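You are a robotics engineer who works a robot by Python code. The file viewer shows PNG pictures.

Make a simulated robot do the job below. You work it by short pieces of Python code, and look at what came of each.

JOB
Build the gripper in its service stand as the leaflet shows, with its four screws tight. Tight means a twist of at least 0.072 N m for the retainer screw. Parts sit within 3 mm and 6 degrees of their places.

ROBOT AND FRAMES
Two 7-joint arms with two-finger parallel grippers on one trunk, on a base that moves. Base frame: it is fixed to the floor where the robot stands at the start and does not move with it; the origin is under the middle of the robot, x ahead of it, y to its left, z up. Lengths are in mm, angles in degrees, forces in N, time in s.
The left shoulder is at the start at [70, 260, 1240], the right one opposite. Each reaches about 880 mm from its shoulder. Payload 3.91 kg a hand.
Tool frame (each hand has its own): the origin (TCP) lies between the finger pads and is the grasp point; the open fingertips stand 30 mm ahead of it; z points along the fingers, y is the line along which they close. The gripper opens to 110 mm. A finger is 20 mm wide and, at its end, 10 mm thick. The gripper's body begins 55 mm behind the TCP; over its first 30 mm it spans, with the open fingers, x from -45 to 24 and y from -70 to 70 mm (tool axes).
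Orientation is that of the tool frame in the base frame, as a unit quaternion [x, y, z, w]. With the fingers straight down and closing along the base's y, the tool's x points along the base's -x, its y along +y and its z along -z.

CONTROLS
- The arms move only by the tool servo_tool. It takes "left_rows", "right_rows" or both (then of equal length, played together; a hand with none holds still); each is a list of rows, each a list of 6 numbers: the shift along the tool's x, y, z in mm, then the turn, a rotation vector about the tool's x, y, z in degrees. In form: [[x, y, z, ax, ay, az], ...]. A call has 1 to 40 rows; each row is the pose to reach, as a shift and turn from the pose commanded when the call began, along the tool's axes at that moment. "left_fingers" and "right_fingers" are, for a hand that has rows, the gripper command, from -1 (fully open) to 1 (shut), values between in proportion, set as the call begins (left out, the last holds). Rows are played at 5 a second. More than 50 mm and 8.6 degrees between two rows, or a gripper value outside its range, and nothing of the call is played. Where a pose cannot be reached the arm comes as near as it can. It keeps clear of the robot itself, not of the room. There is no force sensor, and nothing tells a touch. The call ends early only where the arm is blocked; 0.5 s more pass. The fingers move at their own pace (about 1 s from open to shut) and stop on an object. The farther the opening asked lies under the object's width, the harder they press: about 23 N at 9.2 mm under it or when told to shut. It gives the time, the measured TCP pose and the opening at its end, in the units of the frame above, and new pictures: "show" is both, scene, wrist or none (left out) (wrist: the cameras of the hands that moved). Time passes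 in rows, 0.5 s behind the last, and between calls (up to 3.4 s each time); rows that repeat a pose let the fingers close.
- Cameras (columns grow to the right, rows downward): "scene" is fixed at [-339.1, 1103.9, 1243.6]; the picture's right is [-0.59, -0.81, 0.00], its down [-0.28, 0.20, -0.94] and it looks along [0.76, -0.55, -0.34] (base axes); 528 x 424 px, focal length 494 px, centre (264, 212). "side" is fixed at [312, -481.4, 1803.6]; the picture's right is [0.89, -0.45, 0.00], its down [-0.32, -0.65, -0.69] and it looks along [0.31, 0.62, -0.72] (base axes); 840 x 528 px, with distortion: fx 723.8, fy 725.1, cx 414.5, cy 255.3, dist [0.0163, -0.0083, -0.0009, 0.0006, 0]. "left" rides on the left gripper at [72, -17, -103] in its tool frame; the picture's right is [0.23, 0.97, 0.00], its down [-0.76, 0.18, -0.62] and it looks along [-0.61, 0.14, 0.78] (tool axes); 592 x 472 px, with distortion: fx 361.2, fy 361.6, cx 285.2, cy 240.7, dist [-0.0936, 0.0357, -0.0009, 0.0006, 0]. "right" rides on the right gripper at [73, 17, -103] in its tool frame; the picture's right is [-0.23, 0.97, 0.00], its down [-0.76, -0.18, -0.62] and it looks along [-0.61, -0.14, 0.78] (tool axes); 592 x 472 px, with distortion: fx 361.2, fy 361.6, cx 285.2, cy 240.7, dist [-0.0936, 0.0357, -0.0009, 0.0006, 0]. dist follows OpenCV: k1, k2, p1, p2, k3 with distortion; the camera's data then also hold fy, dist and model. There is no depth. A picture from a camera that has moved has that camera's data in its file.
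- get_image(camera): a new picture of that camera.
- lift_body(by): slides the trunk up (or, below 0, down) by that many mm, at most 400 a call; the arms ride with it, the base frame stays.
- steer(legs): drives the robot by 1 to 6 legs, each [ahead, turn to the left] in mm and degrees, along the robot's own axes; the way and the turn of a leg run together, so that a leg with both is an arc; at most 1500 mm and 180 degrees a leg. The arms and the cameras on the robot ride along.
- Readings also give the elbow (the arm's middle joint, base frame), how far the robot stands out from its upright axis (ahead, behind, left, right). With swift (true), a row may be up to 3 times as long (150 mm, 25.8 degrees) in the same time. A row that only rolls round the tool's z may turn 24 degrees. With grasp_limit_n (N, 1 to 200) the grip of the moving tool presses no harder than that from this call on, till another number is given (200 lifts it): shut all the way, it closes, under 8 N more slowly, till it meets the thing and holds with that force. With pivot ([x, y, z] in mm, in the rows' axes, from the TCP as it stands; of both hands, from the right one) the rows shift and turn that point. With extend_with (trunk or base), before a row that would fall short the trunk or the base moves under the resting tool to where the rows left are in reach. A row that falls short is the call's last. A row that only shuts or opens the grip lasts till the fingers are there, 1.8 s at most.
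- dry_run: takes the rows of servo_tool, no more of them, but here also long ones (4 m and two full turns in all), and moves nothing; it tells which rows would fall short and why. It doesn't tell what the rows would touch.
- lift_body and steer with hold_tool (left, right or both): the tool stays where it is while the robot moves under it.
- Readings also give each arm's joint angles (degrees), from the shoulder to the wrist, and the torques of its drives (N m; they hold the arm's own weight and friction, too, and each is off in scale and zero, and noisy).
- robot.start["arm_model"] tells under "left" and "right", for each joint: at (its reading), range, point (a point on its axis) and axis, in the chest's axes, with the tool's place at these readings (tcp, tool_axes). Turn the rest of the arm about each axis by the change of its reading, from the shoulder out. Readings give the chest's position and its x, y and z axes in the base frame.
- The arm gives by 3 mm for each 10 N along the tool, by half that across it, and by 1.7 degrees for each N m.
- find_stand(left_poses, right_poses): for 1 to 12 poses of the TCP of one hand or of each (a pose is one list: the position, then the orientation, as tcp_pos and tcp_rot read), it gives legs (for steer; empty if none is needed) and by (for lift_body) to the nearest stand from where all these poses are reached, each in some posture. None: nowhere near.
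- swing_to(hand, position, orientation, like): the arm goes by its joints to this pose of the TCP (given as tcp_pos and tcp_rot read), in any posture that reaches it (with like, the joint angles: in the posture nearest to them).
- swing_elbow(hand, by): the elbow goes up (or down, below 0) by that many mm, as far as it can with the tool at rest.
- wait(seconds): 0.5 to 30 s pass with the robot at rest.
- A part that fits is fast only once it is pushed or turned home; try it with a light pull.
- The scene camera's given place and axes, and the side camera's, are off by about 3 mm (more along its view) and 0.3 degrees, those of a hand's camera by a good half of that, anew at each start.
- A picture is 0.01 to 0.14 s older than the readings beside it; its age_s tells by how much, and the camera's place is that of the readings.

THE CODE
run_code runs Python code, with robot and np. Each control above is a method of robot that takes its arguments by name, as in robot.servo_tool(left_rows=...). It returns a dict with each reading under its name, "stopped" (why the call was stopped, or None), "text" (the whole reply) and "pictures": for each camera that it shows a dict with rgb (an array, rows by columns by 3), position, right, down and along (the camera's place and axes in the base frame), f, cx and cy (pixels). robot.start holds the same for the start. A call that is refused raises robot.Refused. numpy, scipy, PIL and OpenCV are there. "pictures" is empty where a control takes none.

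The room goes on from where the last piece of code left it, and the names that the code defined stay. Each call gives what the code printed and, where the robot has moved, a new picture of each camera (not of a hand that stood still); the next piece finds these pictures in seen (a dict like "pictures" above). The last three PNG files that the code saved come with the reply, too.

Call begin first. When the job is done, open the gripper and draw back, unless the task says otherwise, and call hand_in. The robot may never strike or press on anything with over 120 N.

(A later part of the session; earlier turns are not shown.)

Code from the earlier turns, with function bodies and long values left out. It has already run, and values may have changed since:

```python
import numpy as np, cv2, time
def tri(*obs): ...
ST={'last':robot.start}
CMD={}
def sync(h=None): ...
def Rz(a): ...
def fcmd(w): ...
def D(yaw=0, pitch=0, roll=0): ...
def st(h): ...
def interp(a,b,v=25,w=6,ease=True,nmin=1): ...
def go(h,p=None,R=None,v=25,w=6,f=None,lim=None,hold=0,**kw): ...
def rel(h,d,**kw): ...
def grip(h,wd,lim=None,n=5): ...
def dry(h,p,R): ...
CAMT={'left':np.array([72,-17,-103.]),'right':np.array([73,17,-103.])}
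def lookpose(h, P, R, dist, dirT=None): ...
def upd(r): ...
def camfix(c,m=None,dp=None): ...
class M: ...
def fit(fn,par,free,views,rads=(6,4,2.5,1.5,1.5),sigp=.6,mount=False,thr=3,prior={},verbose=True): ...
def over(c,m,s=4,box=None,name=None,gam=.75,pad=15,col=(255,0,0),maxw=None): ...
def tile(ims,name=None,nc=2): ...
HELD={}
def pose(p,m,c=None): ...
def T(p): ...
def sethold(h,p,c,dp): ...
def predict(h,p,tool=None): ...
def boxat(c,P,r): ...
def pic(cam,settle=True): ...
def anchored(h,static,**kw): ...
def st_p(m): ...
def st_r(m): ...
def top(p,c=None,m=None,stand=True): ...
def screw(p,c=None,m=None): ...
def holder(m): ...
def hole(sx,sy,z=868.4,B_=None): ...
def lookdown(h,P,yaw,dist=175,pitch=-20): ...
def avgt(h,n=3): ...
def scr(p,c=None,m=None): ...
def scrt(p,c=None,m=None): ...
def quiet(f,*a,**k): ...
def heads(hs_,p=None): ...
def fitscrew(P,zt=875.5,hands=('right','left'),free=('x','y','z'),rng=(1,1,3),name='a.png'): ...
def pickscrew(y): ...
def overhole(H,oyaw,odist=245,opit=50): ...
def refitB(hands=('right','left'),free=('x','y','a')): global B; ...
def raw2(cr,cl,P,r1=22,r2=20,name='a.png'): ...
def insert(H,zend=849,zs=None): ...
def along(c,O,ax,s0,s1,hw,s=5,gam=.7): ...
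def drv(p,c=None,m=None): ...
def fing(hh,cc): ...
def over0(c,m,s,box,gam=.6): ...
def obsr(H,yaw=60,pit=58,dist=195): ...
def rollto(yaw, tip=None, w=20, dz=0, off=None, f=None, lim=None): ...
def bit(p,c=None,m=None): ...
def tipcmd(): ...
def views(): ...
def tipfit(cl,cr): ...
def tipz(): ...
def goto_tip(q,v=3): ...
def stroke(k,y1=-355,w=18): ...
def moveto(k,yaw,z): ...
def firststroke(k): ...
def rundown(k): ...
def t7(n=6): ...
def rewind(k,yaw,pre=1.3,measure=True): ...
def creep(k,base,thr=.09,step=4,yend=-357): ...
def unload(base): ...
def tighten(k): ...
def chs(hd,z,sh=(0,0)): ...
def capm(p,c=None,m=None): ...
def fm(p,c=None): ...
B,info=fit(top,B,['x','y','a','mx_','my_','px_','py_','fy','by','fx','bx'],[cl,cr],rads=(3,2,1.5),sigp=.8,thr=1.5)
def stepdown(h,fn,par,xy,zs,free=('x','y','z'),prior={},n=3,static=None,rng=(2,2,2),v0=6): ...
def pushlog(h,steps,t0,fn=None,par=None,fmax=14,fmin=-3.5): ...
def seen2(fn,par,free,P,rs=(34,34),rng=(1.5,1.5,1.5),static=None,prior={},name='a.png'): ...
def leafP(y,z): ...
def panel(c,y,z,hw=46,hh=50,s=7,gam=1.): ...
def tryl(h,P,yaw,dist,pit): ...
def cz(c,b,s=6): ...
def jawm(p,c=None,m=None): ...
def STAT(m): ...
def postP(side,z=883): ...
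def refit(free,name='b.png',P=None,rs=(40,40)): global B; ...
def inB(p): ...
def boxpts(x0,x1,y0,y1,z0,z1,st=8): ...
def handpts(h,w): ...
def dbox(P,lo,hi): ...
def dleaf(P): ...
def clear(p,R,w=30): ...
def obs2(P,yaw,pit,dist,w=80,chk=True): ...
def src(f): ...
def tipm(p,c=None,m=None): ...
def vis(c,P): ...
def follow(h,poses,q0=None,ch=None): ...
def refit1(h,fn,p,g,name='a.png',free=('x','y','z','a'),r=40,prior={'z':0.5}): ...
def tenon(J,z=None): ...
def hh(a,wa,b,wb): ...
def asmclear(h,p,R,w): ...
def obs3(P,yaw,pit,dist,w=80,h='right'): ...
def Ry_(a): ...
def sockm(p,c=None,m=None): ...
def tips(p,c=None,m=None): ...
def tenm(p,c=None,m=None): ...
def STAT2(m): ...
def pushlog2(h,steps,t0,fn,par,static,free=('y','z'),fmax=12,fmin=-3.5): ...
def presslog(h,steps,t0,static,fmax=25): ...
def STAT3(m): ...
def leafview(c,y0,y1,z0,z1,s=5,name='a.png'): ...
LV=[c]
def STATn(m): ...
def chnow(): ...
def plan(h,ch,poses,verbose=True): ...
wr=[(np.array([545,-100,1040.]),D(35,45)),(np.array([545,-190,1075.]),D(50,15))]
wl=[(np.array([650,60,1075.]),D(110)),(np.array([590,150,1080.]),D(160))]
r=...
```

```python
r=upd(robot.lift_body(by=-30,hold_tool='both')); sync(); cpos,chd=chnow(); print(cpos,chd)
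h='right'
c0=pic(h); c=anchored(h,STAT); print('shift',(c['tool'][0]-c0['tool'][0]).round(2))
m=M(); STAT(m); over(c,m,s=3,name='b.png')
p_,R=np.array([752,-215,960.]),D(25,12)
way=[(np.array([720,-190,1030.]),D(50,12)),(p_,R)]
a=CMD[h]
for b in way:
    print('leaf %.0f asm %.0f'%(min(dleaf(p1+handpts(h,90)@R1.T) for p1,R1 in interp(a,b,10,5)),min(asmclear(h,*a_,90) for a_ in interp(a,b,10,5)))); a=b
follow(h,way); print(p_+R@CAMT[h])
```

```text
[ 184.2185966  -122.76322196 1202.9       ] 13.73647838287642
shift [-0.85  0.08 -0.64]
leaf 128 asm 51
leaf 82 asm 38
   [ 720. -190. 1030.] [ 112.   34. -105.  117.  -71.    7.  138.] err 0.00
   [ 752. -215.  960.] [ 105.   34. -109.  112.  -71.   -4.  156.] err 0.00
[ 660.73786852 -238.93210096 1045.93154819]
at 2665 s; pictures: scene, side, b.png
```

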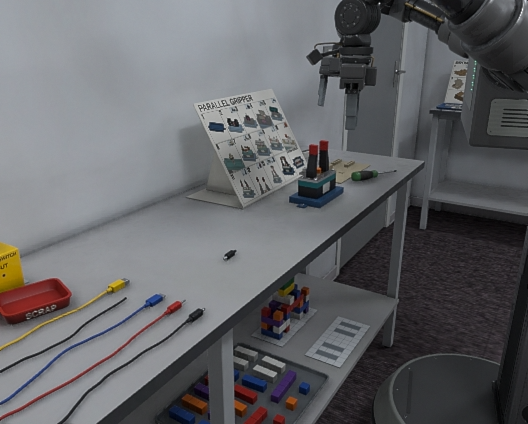

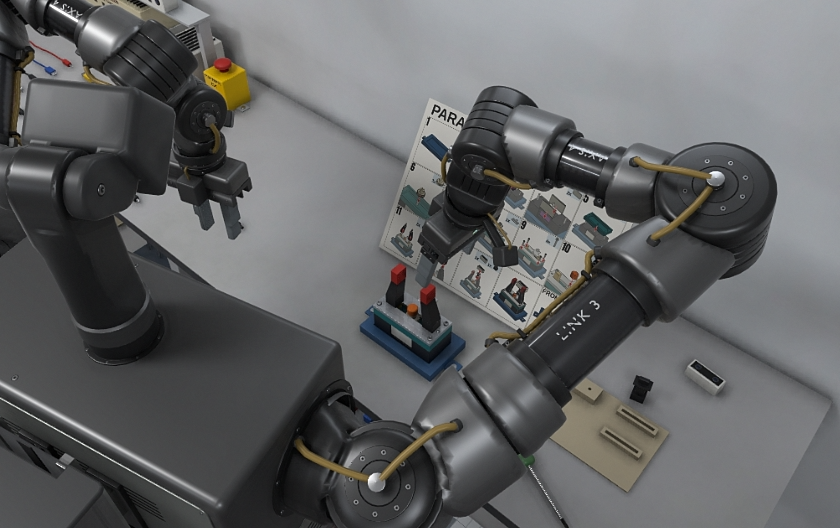

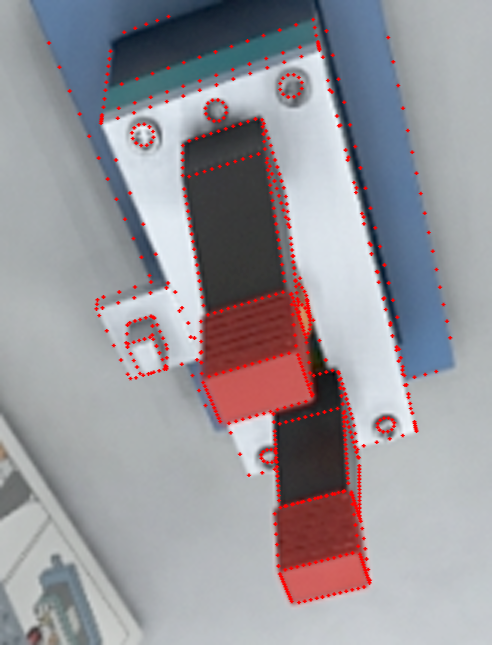

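```python
way=[(np.array([720,-190,1030.]),D(50,12)),(np.array([752,-215,960.]),D(25,12)),(np.array([778,-205,915.]),D(22,10))]
print('leaf %.0f asm %.0f'%(dleaf(way[2][0]+handpts(h,100)@way[2][1].T),min(asmclear(h,*a_,100) for a_ in interp(way[1],way[2],10,5))))
follow(h,way)
for p_,R_ in way[:2]: go(h,p_,R_,v=20,f=fcmd(100))
go(h,*way[2],v=12); st(h)
c=pic(h); LV.append(c); leafview(c,-115,-295,800,895,7.5);
```

```text
leaf 38 asm 25
   [ 720. -190. 1030.] [ 112.   34. -105.  117.  -71.    7.  138.] err 0.00
   [ 752. -215.  960.] [ 105.   34. -109.  112.  -71.   -4.  156.] err 0.00
   [ 778. -205.  915.] [  99.   30. -111.  102.  -68.   -4.  152.] err 0.00
right p [ 778.9 -205.2  916.4] ypr [22.4 10.1 -0.3] w 99.9 | err [ 0.9 -0.2  1.4] [-0.2 -0.2  0.3] q [  99.   30. -111.  101.  -68.   -4.  152.] stop None
at 2671 s; pictures: scene, right, side, a.png
```

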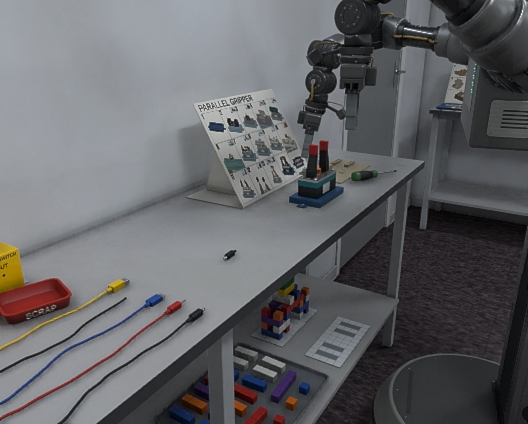

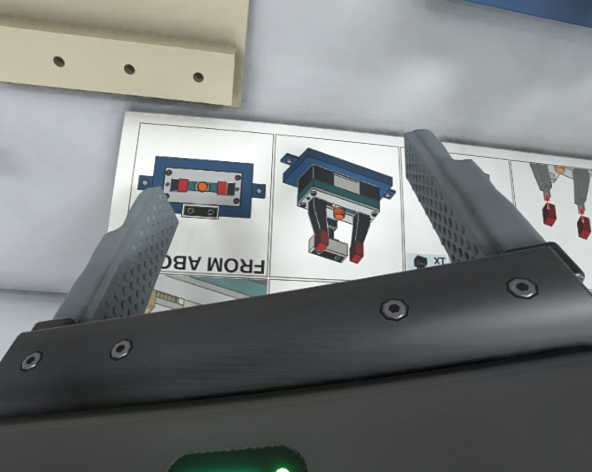

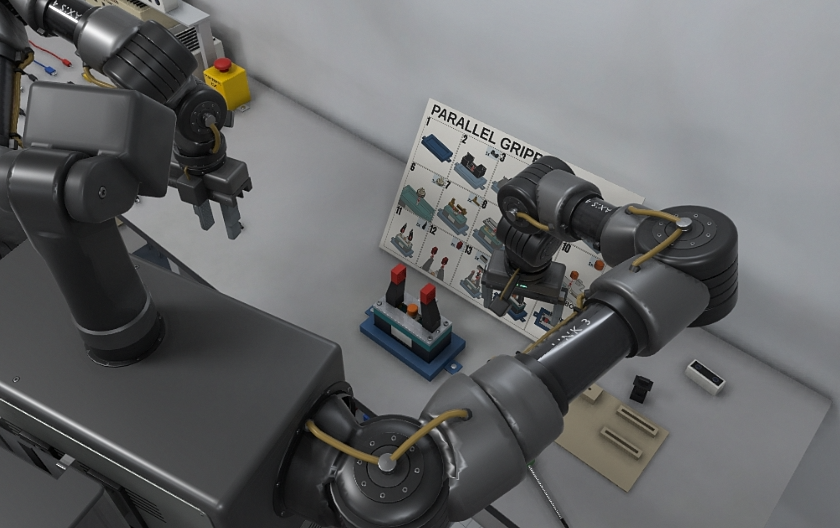

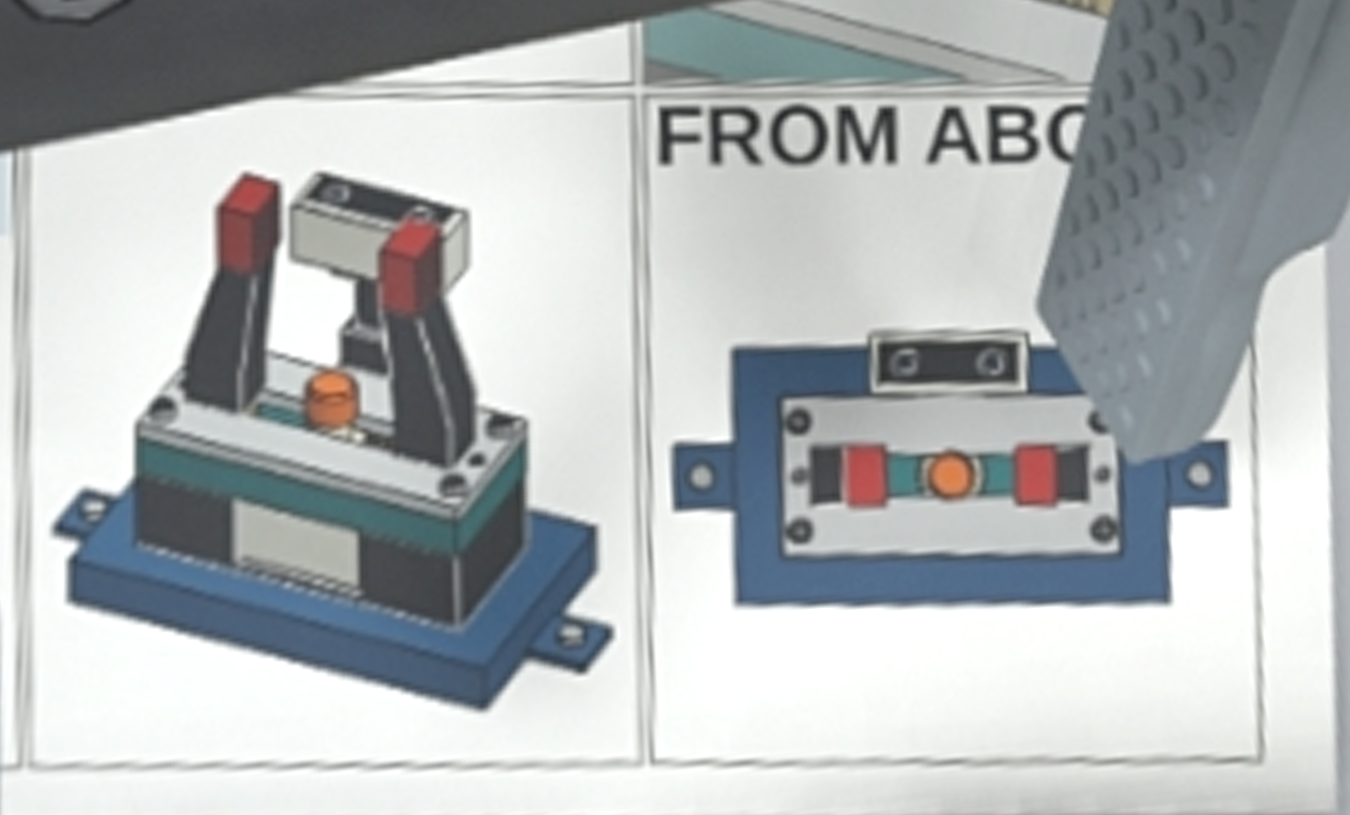

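```python
def rclear(p,R,w=80):
    P=p+handpts('right',w)@R.T
    return min(1025-P[:,0].max(),dleaf(P),P[:,2].min()-835,dbox(P,[800,-440,800],[842,-398,856]),asmclear('right',p,R,w))
def rgo(p,R,w=80,v=20,mn=15):
    c=min(rclear(*a_,w) for a_ in interp(CMD['right'],(p,R),10,5)); 
    if c<mn: print('NOT MOVED, clear',c); raise RuntimeError
    go('right',p,R,v=v,f=fcmd(w)); return c
rgo(np.array([740,-260,950.]),D(25,12),100)
Pb=np.array([821,-419,825.]); BV=[]
for yaw,pit,dist in ((25,30,205),(65,25,205),(110,28,205)):
    R=D(yaw,pit); p_=lookpose(h,Pb,R,dist); print(p_.round(0),rclear(p_,R,90),dry(h,p_,R)[:40]); follow(h,[(p_,R)])
```

```text
[ 782. -433.  903.] 33.60174270364455 every row is in reach
   [ 782. -433.  903.] [  97.   73. -114.  115.  -46.  -19.  113.] err 0.00
[ 803. -449.  906.] 29.245549713090398 every row is in reach
   [ 803. -449.  906.] [ 101.   69. -117.   95.  -50.   13.   68.] err 0.00
[ 831. -457.  905.] 33.16594531594396 every row is in reach
   [ 831. -457.  905.] [ 103.   51. -133.   65.  -54.   48.   15.] err 0.01
at 2673 s; pictures: scene, right, side
```

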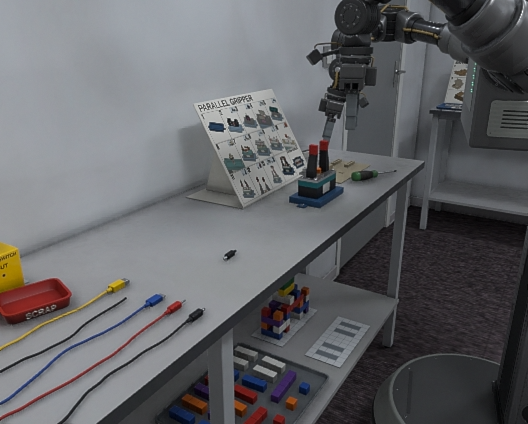

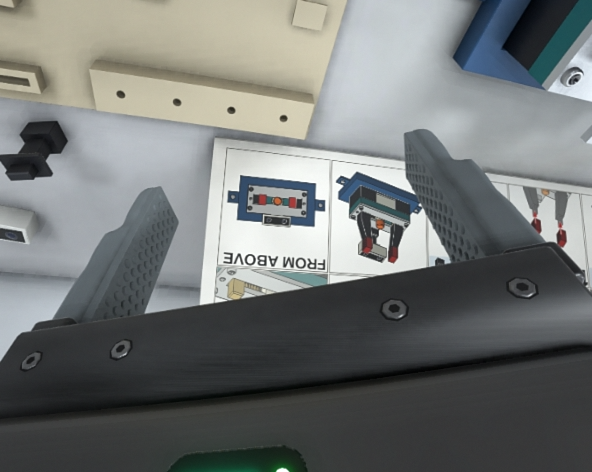

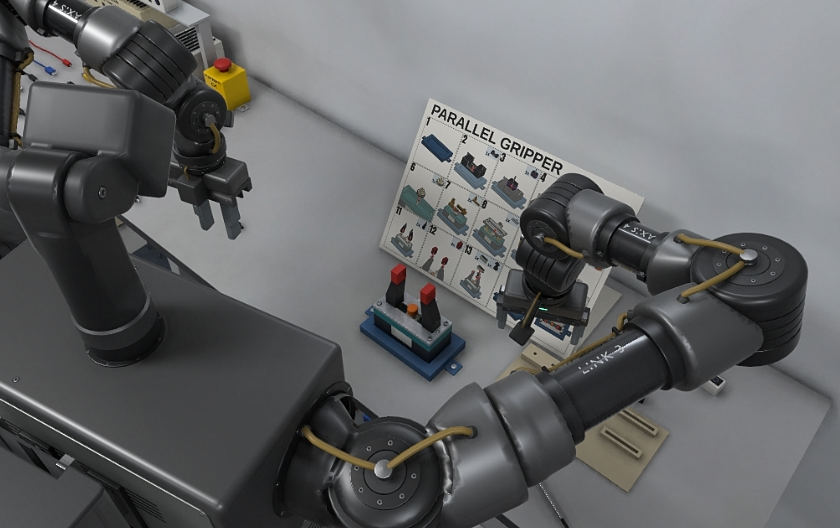

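```python
BV=[]
for yaw,pit,dist in ((30,22,205),(65,25,205),(110,28,205)):
    R=D(yaw,pit); p_=lookpose(h,Pb,R,dist); rgo(p_,R,90); st(h); BV.append(pic(h))
tile([cz(c,boxat(camfix(c),Pb,55),6) for c in BV],'a.png',nc=2)
```

```text
right p [ 792.  -432.3  908. ] ypr [29.8 21.9  0.2] w 89.9 | err [-1.1 -1.4 -0.1] [ 0.1  0.2 -0.2] q [  98.   68. -112.  108.  -55.  -10.  111.] stop None
right p [ 802.7 -447.3  908. ] ypr [65.2 25.1 -0.4] w 89.9 | err [-0.5  1.3  1.6] [-0.1 -0.3  0. ] q [  97.   70. -112.   95.  -51.   11.   66.] stop None
right p [ 830.6 -454.9  906. ] ypr [110.   27.9  -0.1] w 89.9 | err [-0.2  1.7  1.5] [-0.1 -0.1 -0.1] q [  99.   51. -128.   64.  -59.   46.   12.] stop None
Traceback (most recent call last):
  File "code257", line 4, in <module>
    tile([cz(c,boxat(camfix(c),Pb,55),6) for c in BV],'a.png',nc=2)
          ~~^^^^^^^^^^^^^^^^^^^^^^^^^^^^
  File "code181", line 6, in cz
    for x in range((x0//10+1)*10,x1,10):
             ~~~~~^^^^^^^^^^^^^^^^^^^^^
TypeError: 'numpy.float64' object cannot be interpreted as an integer
at 2682 s; pictures: scene, right, side
```

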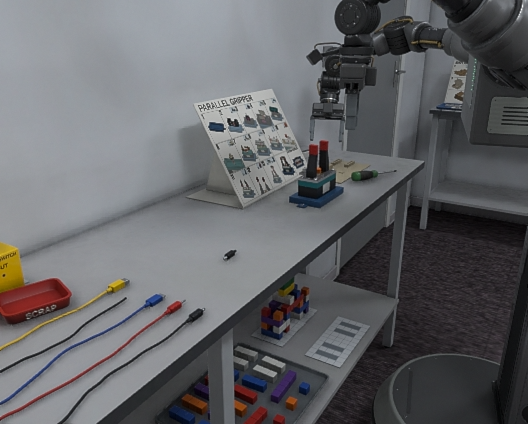

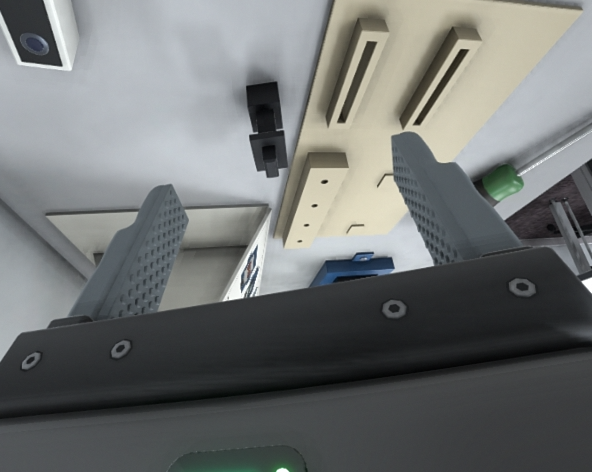

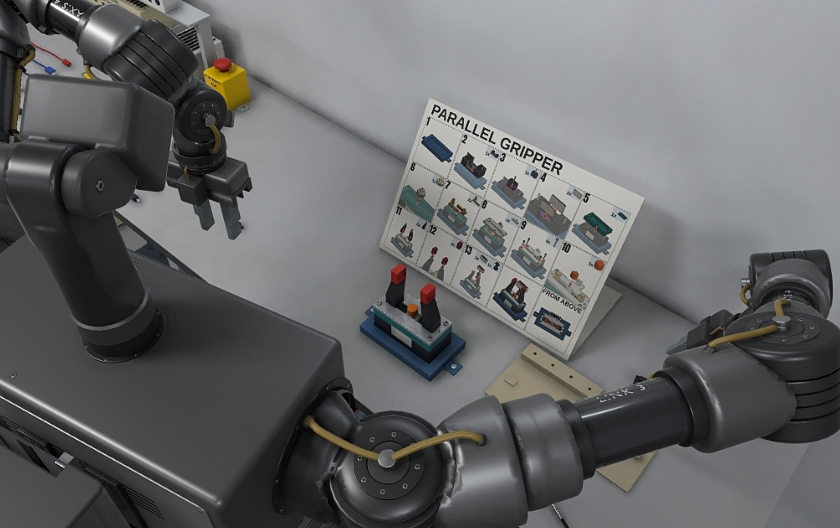

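```python
ib=lambda b:[int(round(v)) for v in b]
tile([cz(c,ib(boxat(camfix(c),Pb,58)),6) for c in BV],'a.png',nc=2)
```

```text
at 2682 s; pictures: a.png
```

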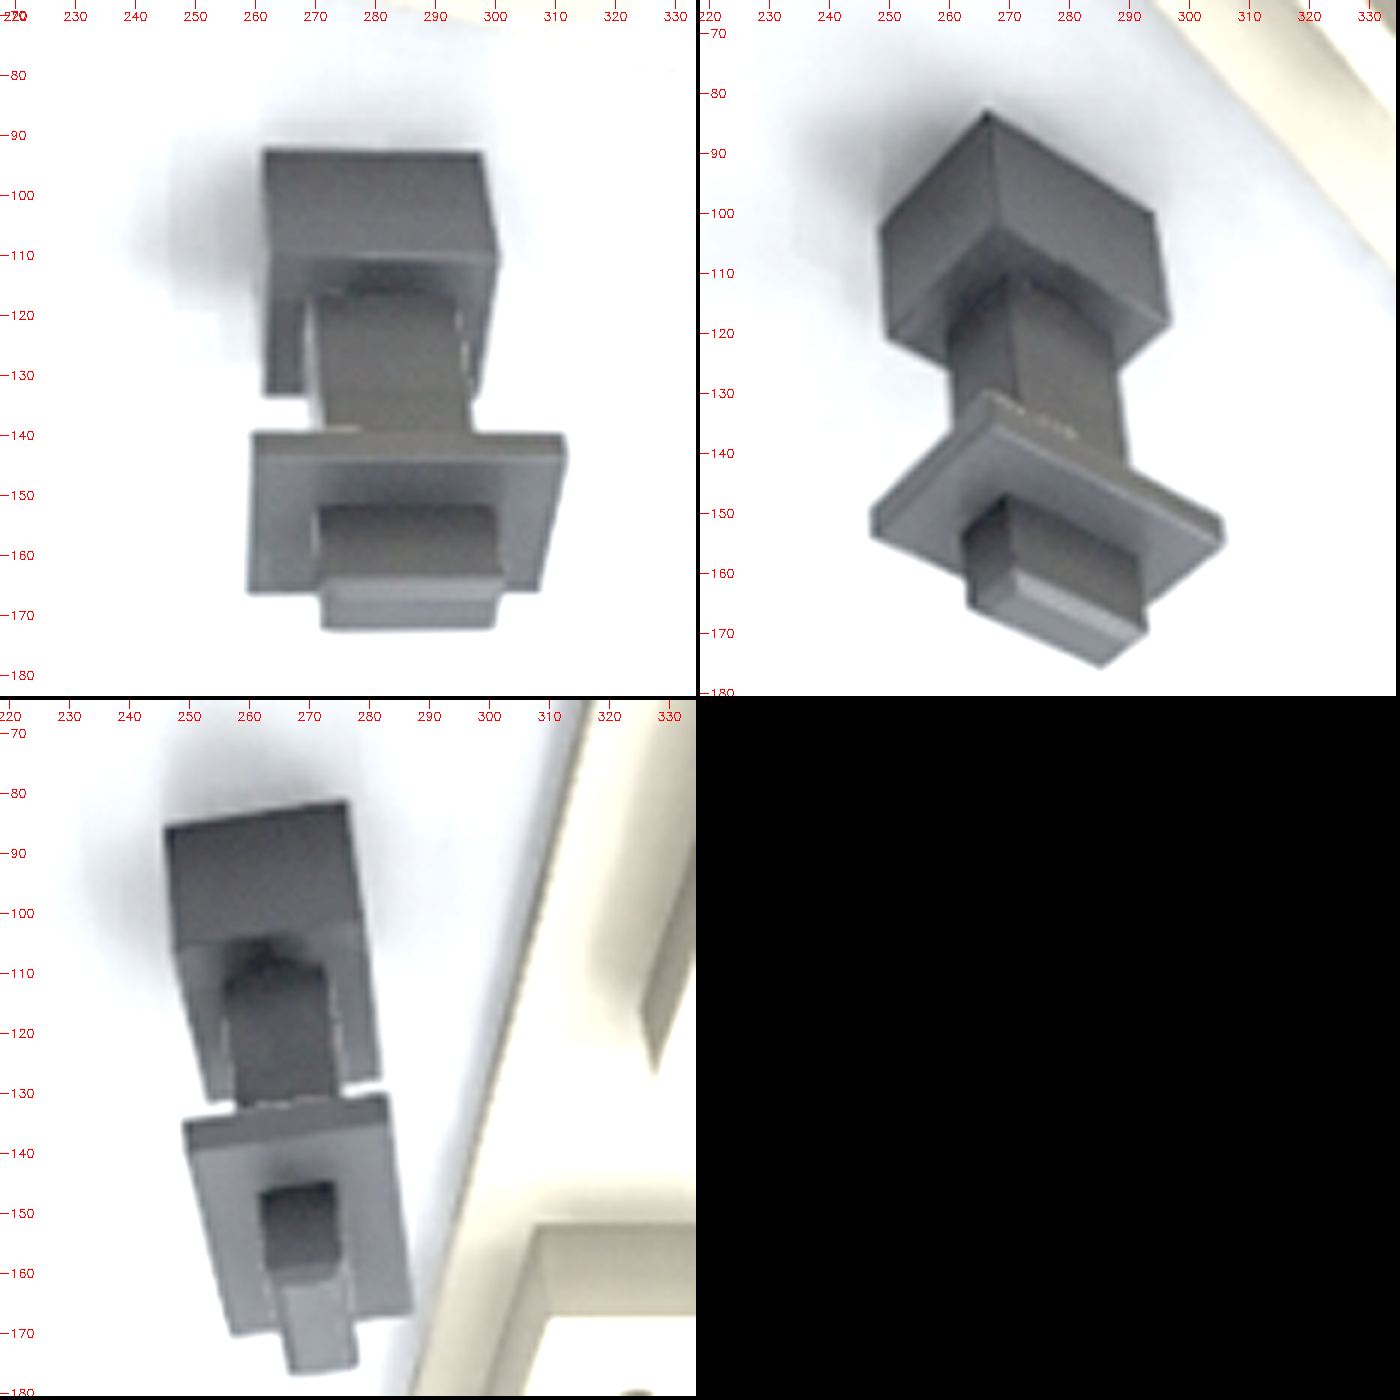

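```python
V_=[camfix(c) for c in BV]
for nm,ob in dict(b_mm=[(0,(261.5,92.3)),(1,(266.5,83)),(2,(276.3,81))],b_mp=[(0,(298,92.8)),(1,(294.3,100))],b_pm=[(1,(248.5,103)),(2,(246,85.7))],
    k_mm=[(0,(263.2,110.5)),(1,(268.5,102)),(2,(278.5,101))],p_mm=[(0,(260.3,143.5)),(1,(266.8,135)),(2,(283.3,135))],p_mp=[(0,(312,143.5)),(1,(306,155))],p_pm=[(0,(259.7,166)),(1,(247,154)),(2,(249.5,139.5))],
    t_mm=[(0,(271.5,151.5)),(1,(269.5,146.5)),(2,(274,145))],t_top=[(0,(299.5,172)),(1,(285.3,175.7)),(2,(266.8,177))]).items():
    print(nm,np.round(tri(*[(V_[i],uv) for i,uv in ob])[0] if isinstance(tri(*[(V_[i],uv) for i,uv in ob]),tuple) else tri(*[(V_[i],uv) for i,uv in ob]),1))
```

```text
b_mm [ 819.8 -426.3  800.1]
b_mp [ 816.  -404.8  798.6]
b_pm [ 836.7 -423.4  801.6]
k_mm [ 820.  -426.1  815.3]
p_mm [ 820.7 -429.1  841.3]
p_mp [ 815.5 -401.9  840.1]
p_pm [ 837.5 -425.3  841.2]
t_mm [ 824.6 -422.   841.8]
t_top [ 827.5 -406.2  850.8]
at 2682 s; pictures: none, as the robot has not moved
```

```python
def brm(p,c=None,m=None):
    m=m or M(); pose(p,m)
    m.box(-p['bx'],p['bx'],-p['by'],p['by'],0,p['z1'],n=12)
    m.box(p['so']-p['sx'],p['so']+p['sx'],-p['sy'],p['sy'],p['z1'],p['z2'],n=10)
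    m.box(p['po']-p['px'],p['po']+p['px'],-p['py'],p['py'],p['z2'],p['z3'],n=12)
    if not p.get('notenon'):
        o=p['to']; a,b,ch=p['tx'],p['ty'],p['ch']
        m.box(o-a,o+a,-b,b,p['z3'],p['z4']-p['cz'],n=8,bottom=False)
        m.hull([[o+sx*a,sy*b,p['z4']-p['cz']] for sx in(1,-1) for sy in(1,-1)]+[[o+sx*(a-ch),sy*(b-ch),p['z4']] for sx in(1,-1) for sy in(1,-1)])
        m.rect(o-a+ch,o+a-ch,-b+ch,b-ch,p['z4'],8)
    return m
BR=dict(x=826.3,y=-414,z=799.8,a=11,bx=8.7,by=10.7,z1=15,so=0,sx=4.6,sy=6.6,z2=38,po=0,px=8.7,py=13.6,z3=41,to=0,tx=3.1,ty=7.3,z4=51,ch=0.7,cz=1.5)
q,info=fit(brm,BR,['x','y','z','a'],BV,rads=(5,4,3),thr=1.5,sigp=.8)
q,info=fit(brm,q,['x','y','z','a','bx','by','z1','so','sx','sy','z2','po','px','py','z3','to','tx','ty','z4'],BV,rads=(3,2,1.5,1.5),thr=1.5,sigp=.8)
print(info['dp'])
tile([over(c,brm(q),s=6,box=boxat(c,np.array([826,-414,827.]),58),gam=.5) for c in info['cams']],'a.png',nc=2)
```

```text
x=825.28(0.48) y=-415.49(0.50) z=802.30(0.52) a=12.37(0.24) | n 768 med 0.29
x=826.00(0.61) y=-414.18(0.80) z=800.26(1.10) a=12.29(0.25) bx=8.83(0.09) by=10.79(0.10) z1=15.63(0.22) so=0.08(0.17) sx=4.64(0.15) sy=6.87(0.14) z2=38.11(0.32) po=0.05(0.11) px=8.87(0.09) py=13.72(0.11) z3=41.64(0.32) to=0.05(0.12) tx=3.28(0.09) ty=7.84(0.10) z4=51.88(0.36) | n 749 med 0.20
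[[ 0.39905016  0.07258716 -0.05993582]
 [-0.4465241   0.12658829  0.3388533 ]
 [ 0.04732047 -0.19959591 -0.27835587]]
at 2682 s; pictures: a.png
```

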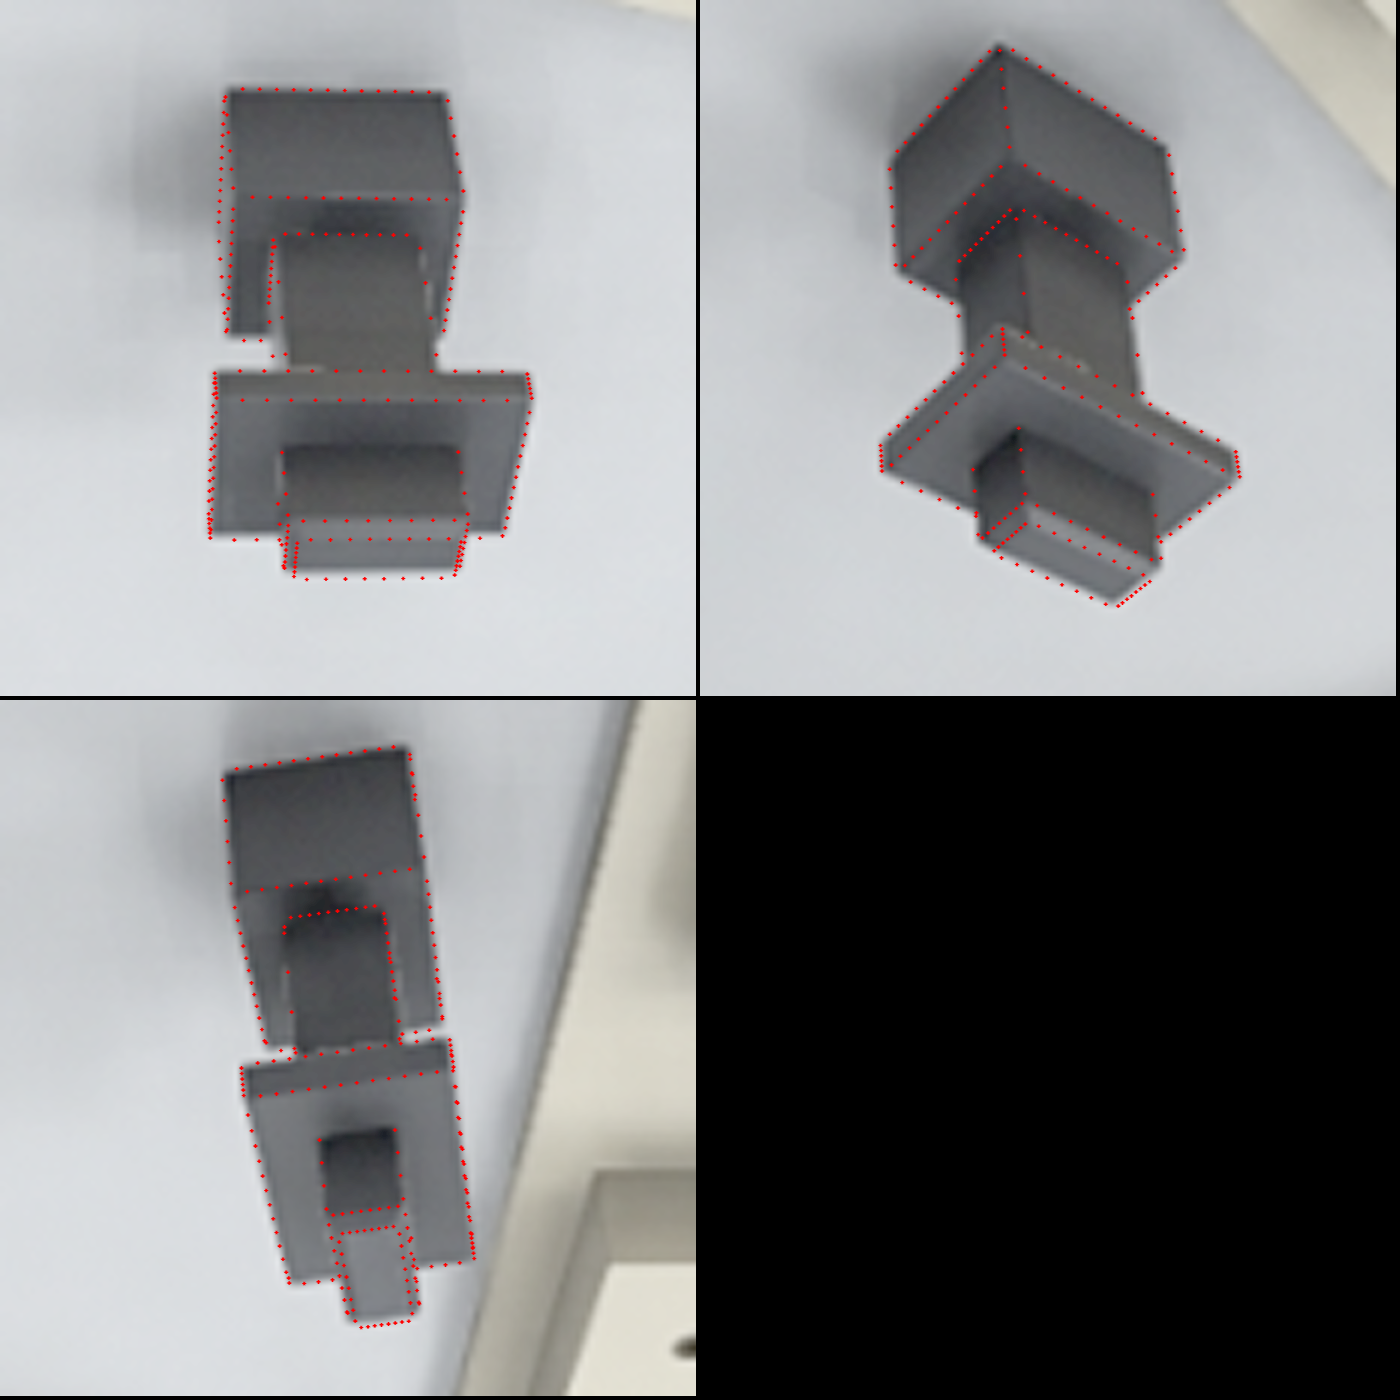

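```python
BR=dict(q,so=0,po=0,to=0)
h='right'; g=np.array([0,0,41.])
R=D(BR['a']+90)
go(h,np.array([BR['x'],BR['y']-10,915.]),R,v=12,f=fcmd(34)); 
go(h,np.array([BR['x'],BR['y'],888.]),R,v=8); st(h)
p2,d,c=refit1(h,brm,BR,g)
```

```text
right p [ 826.1 -413.5  889.5] ypr [102.3  -0.    0. ] w 34.0 | err [0.1 0.7 1.5] [-0.  0.  0.] q [ 101.   46. -124.   84.  -65.   10.   39.] stop None
x=825.90(0.07) y=-415.00(0.18) z=800.55(0.39) a=12.00(0.33) | n 242 med 0.34
to go [  0.33  -1.09 -46.8 ]
at 2686 s; pictures: scene, right, side, a.png
```

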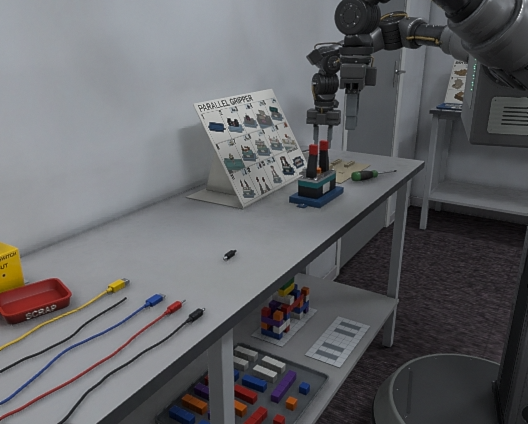

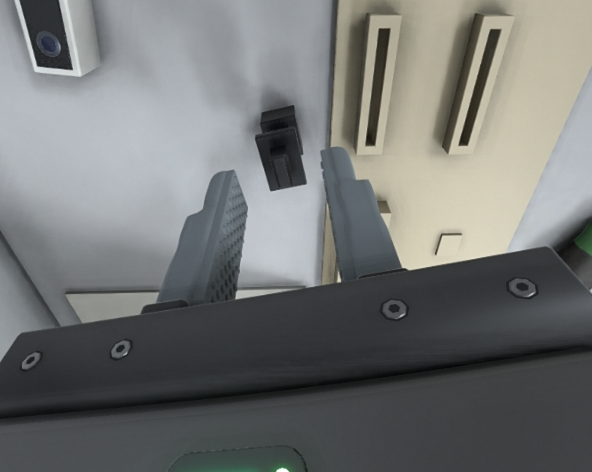

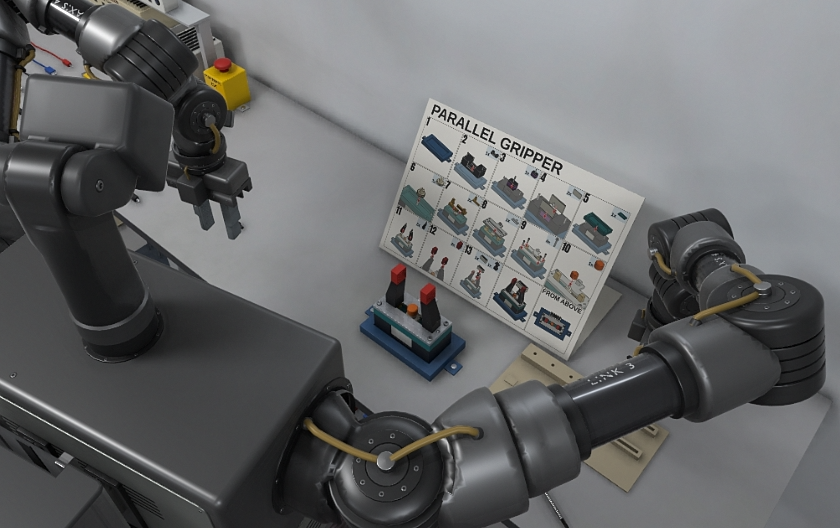

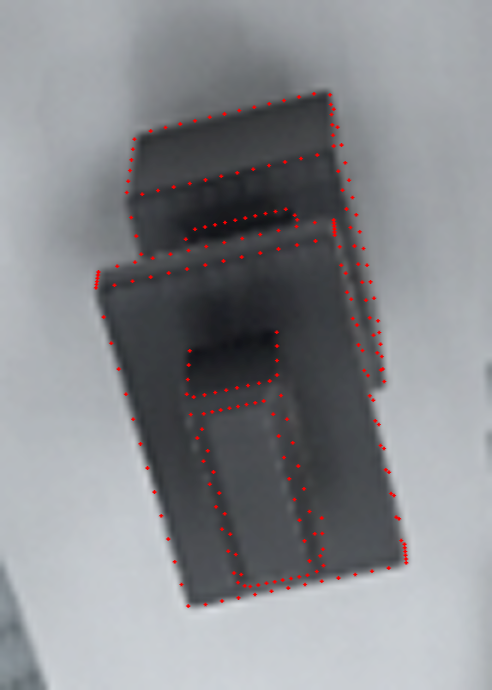

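```python
rel(h,d*[1,1,0]+[0,0,d[2]+12],v=7)
p3,d,c=refit1(h,brm,p2,g); rel(h,d+[0,0,0.5],v=3)
p3,d,c=refit1(h,brm,p3,g)
if abs(d[0])>0.6 or abs(d[1])>1 or abs(d[2])>1: rel(h,d*0.8,v=2); p3,d,c=refit1(h,brm,p3,g)
grip(h,23); p3,d,c=refit1(h,brm,p3,g); st(h)
```

```text
x=826.23(0.07) y=-415.23(0.20) z=800.10(0.32) a=11.97(0.29) | n 238 med 0.42
to go [ -0.45   0.58 -11.43]
x=826.07(0.06) y=-414.28(0.19) z=800.28(0.29) a=12.16(0.28) | n 238 med 0.38
to go [-0.01  0.68 -1.8 ]
x=825.19(0.06) y=-414.60(0.18) z=800.40(0.28) a=12.19(0.28) | n 237 med 0.38
to go [-0.31  0.07 -0.19]
x=825.11(0.07) y=-414.60(0.19) z=800.47(0.29) a=11.92(0.32) | n 224 med 0.43
to go [-0.47  0.11  0.07]
right p [ 827.2 -414.7  841.5] ypr [102.3   0.1   0.1] w 23.1 | err [ 1.3 -0.6  0.7] [0.1 0.1 0. ] q [  95.   45. -124.   80.  -61.    8.   38.] stop None
at 2694 s; pictures: scene, right, side, a.png
```

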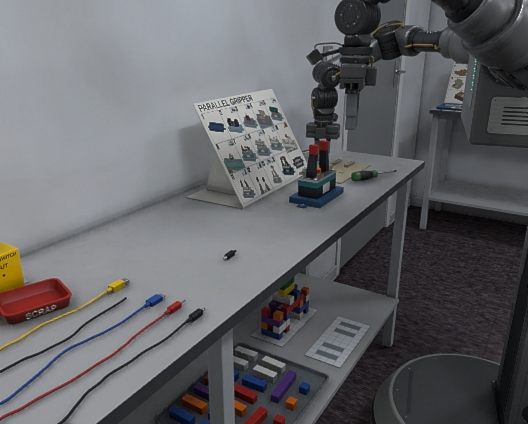

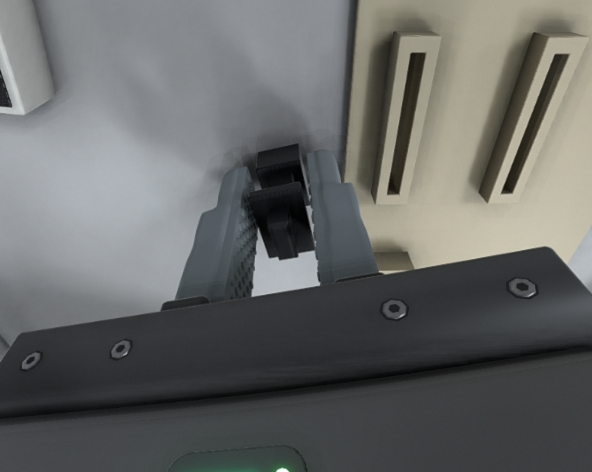

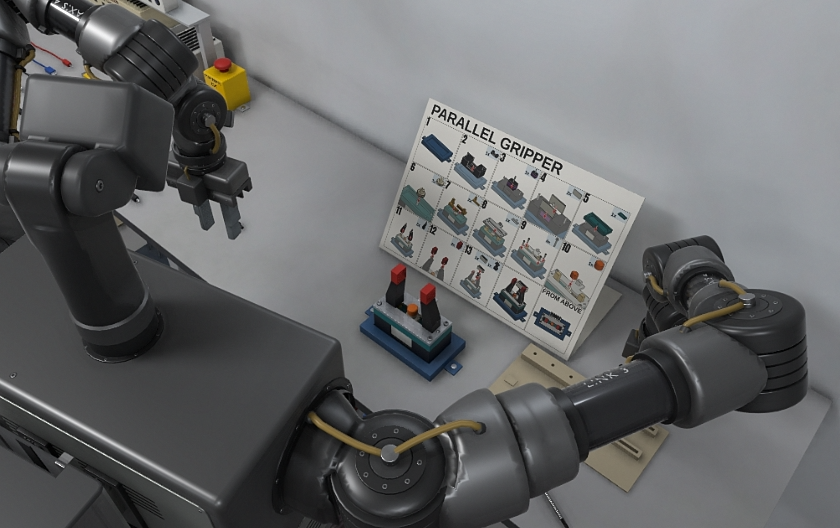

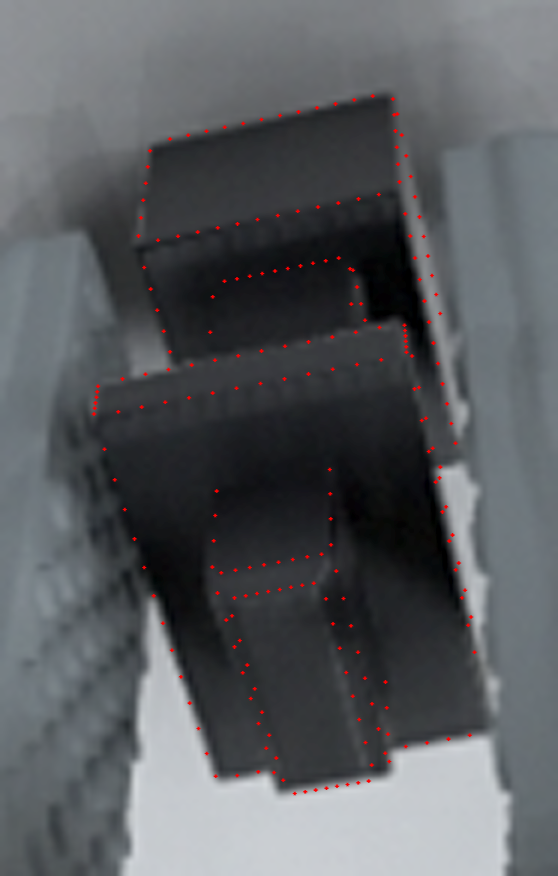

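```python
sethold(h,p3,c,np.zeros(3)); HELD[h]=(HELD[h][0]*[1,0,1],np.array([[0,-1.,0],[-1,0,0],[0,0,-1]]))
grip(h,0); st(h)
rel(h,[0,0,12],v=4); rel(h,[0,0,60],v=15); st(h)
BP=dict(BR,rx=0,ry=0)
c=pic(h); pq=predict(h,BP,c['tool']); q,info=fit(brm,pq,['x','y','z','a','rx','ry'],[c],rads=(3,2,2),thr=1.5,sigp=.05,prior={'z':.5,'x':.5,'a':1,'rx':1,'ry':1}); print(T(q)[0]-T(pq)[0],{k:round(q[k]-pq[k],2) for k in('a','rx','ry')}); over(info['cams'][0],brm(q),s=6,name='a.png',gam=.5);
```

```text
held [-0.19  0.46 40.93]
right p [ 827.4 -414.8  842.3] ypr [102.3   0.1   0.1] w 17.8 | err [ 1.5 -0.6  1.5] [0.1 0.1 0. ] q [  95.   45. -124.   80.  -61.    8.   38.] stop None
right p [ 827.5 -414.8  914.4] ypr [102.3   0.2  -0. ] w 17.8 | err [ 1.6 -0.7  1.6] [ 0.2 -0.   0. ] q [ 103.   47. -121.   84.  -69.   11.   38.] stop None
x=827.01(0.16) y=-415.59(0.21) z=875.08(0.37) a=12.47(0.37) rx=0.18(0.20) ry=0.03(0.20) | n 163 med 0.42
[-0.08919234 -0.02029326 -0.08331179] {'a': np.float64(0.15), 'rx': np.float64(0.22), 'ry': np.float64(-0.03)}
at 2699 s; pictures: scene, right, side, a.png
```

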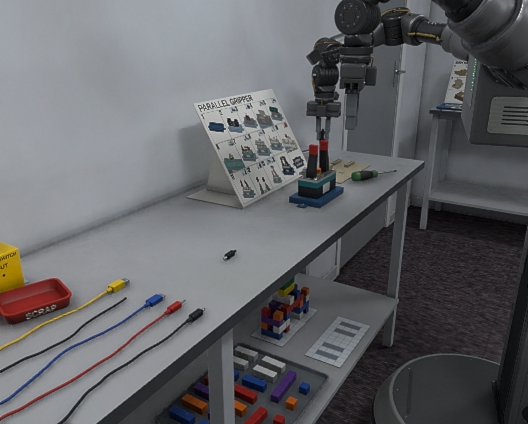

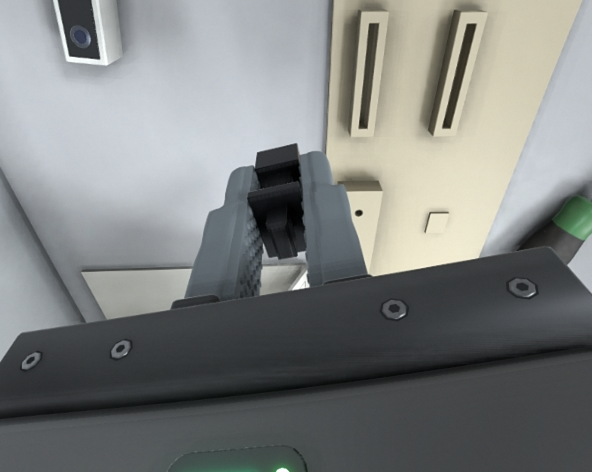

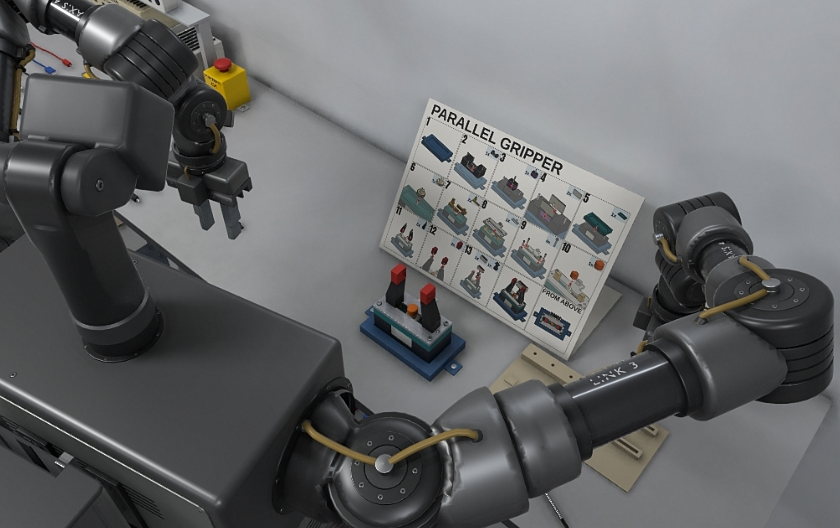

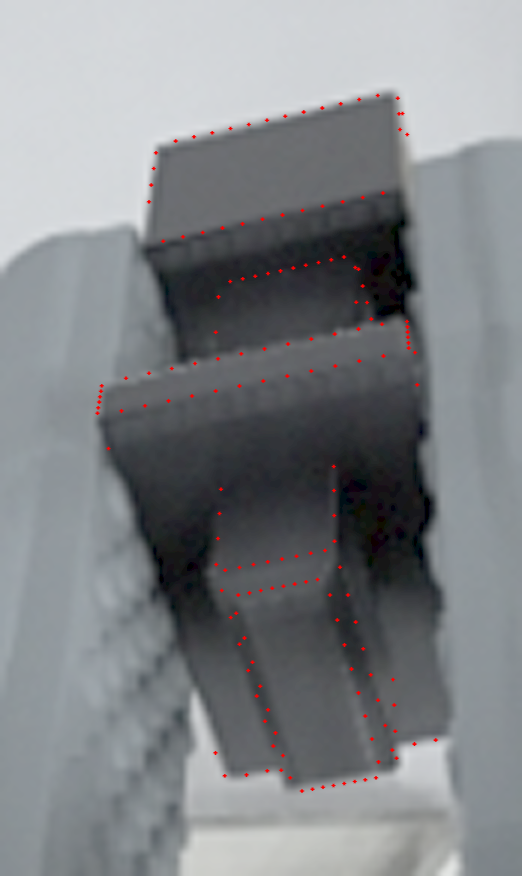

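```python
ob,Rb=T(B) if False else (np.array([B['x'],B['y'],868.4]),Rz(B['a']))
Pbo=ob+Rb@np.array([41.2,0,0]); print(Pbo,{k:round(float(v),2) for k,v in B.items()})
Rp=(Pbo+[0,0,41],D(90.3))
for yaw in (-90,-75,-60):
  for pit in (45,52):
    for dist in (235,255):
        R=D(yaw,pit); p_=lookpose('left',Pbo+[0,0,8],R,dist)
        print(yaw,pit,dist,p_.round(0),'cam',(p_+R@CAMT['left']).round(0),'asm %.0f hand %.0f leaf %.0f'%(asmclear('left',p_,R,70),hh((p_,R),70,Rp,34),dleaf(p_+handpts('left',70)@R.T)))
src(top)
```

```text
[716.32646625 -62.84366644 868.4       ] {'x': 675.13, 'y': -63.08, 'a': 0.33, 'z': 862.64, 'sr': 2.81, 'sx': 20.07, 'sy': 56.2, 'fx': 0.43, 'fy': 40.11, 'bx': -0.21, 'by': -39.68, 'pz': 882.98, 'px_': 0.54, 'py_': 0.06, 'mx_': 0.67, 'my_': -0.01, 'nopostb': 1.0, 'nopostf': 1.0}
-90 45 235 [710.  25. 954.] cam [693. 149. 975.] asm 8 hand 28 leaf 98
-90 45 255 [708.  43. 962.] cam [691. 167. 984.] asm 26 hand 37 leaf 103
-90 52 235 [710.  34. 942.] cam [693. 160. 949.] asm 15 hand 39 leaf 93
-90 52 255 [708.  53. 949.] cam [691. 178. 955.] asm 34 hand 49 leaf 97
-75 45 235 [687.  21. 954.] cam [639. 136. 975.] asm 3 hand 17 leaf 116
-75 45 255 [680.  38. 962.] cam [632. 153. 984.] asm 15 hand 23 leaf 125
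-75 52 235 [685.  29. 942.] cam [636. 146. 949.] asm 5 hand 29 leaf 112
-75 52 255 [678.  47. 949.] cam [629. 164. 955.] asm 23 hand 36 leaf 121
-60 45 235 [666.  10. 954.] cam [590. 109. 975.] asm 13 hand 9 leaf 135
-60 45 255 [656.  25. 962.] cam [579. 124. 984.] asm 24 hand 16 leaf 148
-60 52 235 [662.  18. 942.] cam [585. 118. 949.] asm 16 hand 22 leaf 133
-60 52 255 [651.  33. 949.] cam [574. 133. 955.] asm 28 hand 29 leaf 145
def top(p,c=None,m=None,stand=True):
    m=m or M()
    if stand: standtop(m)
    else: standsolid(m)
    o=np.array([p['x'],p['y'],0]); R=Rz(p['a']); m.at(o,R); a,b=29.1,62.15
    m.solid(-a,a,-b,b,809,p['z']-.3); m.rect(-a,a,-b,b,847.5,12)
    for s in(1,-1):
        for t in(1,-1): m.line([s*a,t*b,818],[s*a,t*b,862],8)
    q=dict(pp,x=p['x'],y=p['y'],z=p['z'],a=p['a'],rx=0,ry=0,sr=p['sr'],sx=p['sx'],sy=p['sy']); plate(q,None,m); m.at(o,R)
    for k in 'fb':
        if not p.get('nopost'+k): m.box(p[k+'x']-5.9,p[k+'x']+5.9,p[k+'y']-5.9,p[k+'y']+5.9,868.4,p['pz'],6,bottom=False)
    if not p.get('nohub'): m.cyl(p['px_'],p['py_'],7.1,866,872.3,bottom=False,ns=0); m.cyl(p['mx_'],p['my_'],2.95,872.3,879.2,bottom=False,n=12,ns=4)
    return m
at 2699 s; pictures: none, as the robot has not moved
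```

```python
Ro_=D(-83,50); po=lookpose('left',Pbo+[0,0,8],Ro_,255); print(po)
wl=[(np.array([610,160,1050.]),D(-115,10)),(np.array([685,115,1000.]),D(-83,40)),(po,Ro_)]
a=CMD['left']
for b in wl:
    print('asm %.0f leaf %.0f'%(min(asmclear('left',*a_,70) for a_ in interp(a,b,10,5)),min(dleaf(p1+handpts('left',70)@R1.T) for p1,R1 in interp(a,b,10,5)))); a=b
follow('left',wl)
go('left',*wl[0],f=fcmd(70)); go('left',*wl[1],v=20); go('left',*wl[2],v=12); st('left')
R=D(90.3)
wr=[(np.array([790,-390,990.]),D(95)),(np.array([735,-260,1020.]),R),(np.array([718,-70,1020.]),R)]
a=CMD[h]
for b in wr:
    print('asm %.0f leaf %.0f hh %.0f'%(min(asmclear(h,*a_,18) for a_ in interp(a,b,10,5)),min(dleaf(p1+handpts(h,18)@R1.T) for p1,R1 in interp(a,b,10,5)),hh(CMD['left'],70,b,18))); a=b
follow(h,wr)
for b in wr: go(h,*b,v=20)
st(h)
```

```text
[693.81350562  48.55785938 952.60425407]
asm 152 leaf 229
asm 99 leaf 137
asm 26 leaf 109
   [ 610.  160. 1050.] [ 116.   29. -110.  109.  -69.   27.   43.] err 0.00
   [ 685.  115. 1000.] [ 95.  36. -99.  97. -48.  25.  63.] err 0.00
   [694.  49. 953.] [ 85.  32. -97.  95. -37.  21.  63.] err 0.00
left p [693.7  49.8 951.4] ypr [-82.6  50.2  -0.2] w 70.1 | err [-0.1  1.2 -1.2] [-0.2  0.1  0.2] q [ 84.  32. -96.  95. -38.  21.  63.] stop None
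asm 253 leaf 67 hh 385
asm 140 leaf 95 hh 266
asm 34 leaf 138 hh 95
   [ 790. -390.  990.] [ 113.   49. -119.   97.  -77.   14.   55.] err 0.00
   [ 735. -260. 1020.] [ 113.   36. -111.  109.  -78.   16.   85.] err 0.00
   [ 718.  -70. 1020.] [ 110.    9. -106.   92.  -76.   19.   96.] err 0.00
right p [ 717.9  -70.5 1020.8] ypr [90.3 -0.1  0.1] w 17.2 | err [-0.1 -0.5  0.8] [-0.1  0.1 -0. ] q [ 113.    8. -111.   93.  -71.   22.   97.] stop None
at 2713 s; pictures: scene, right, left, side
```

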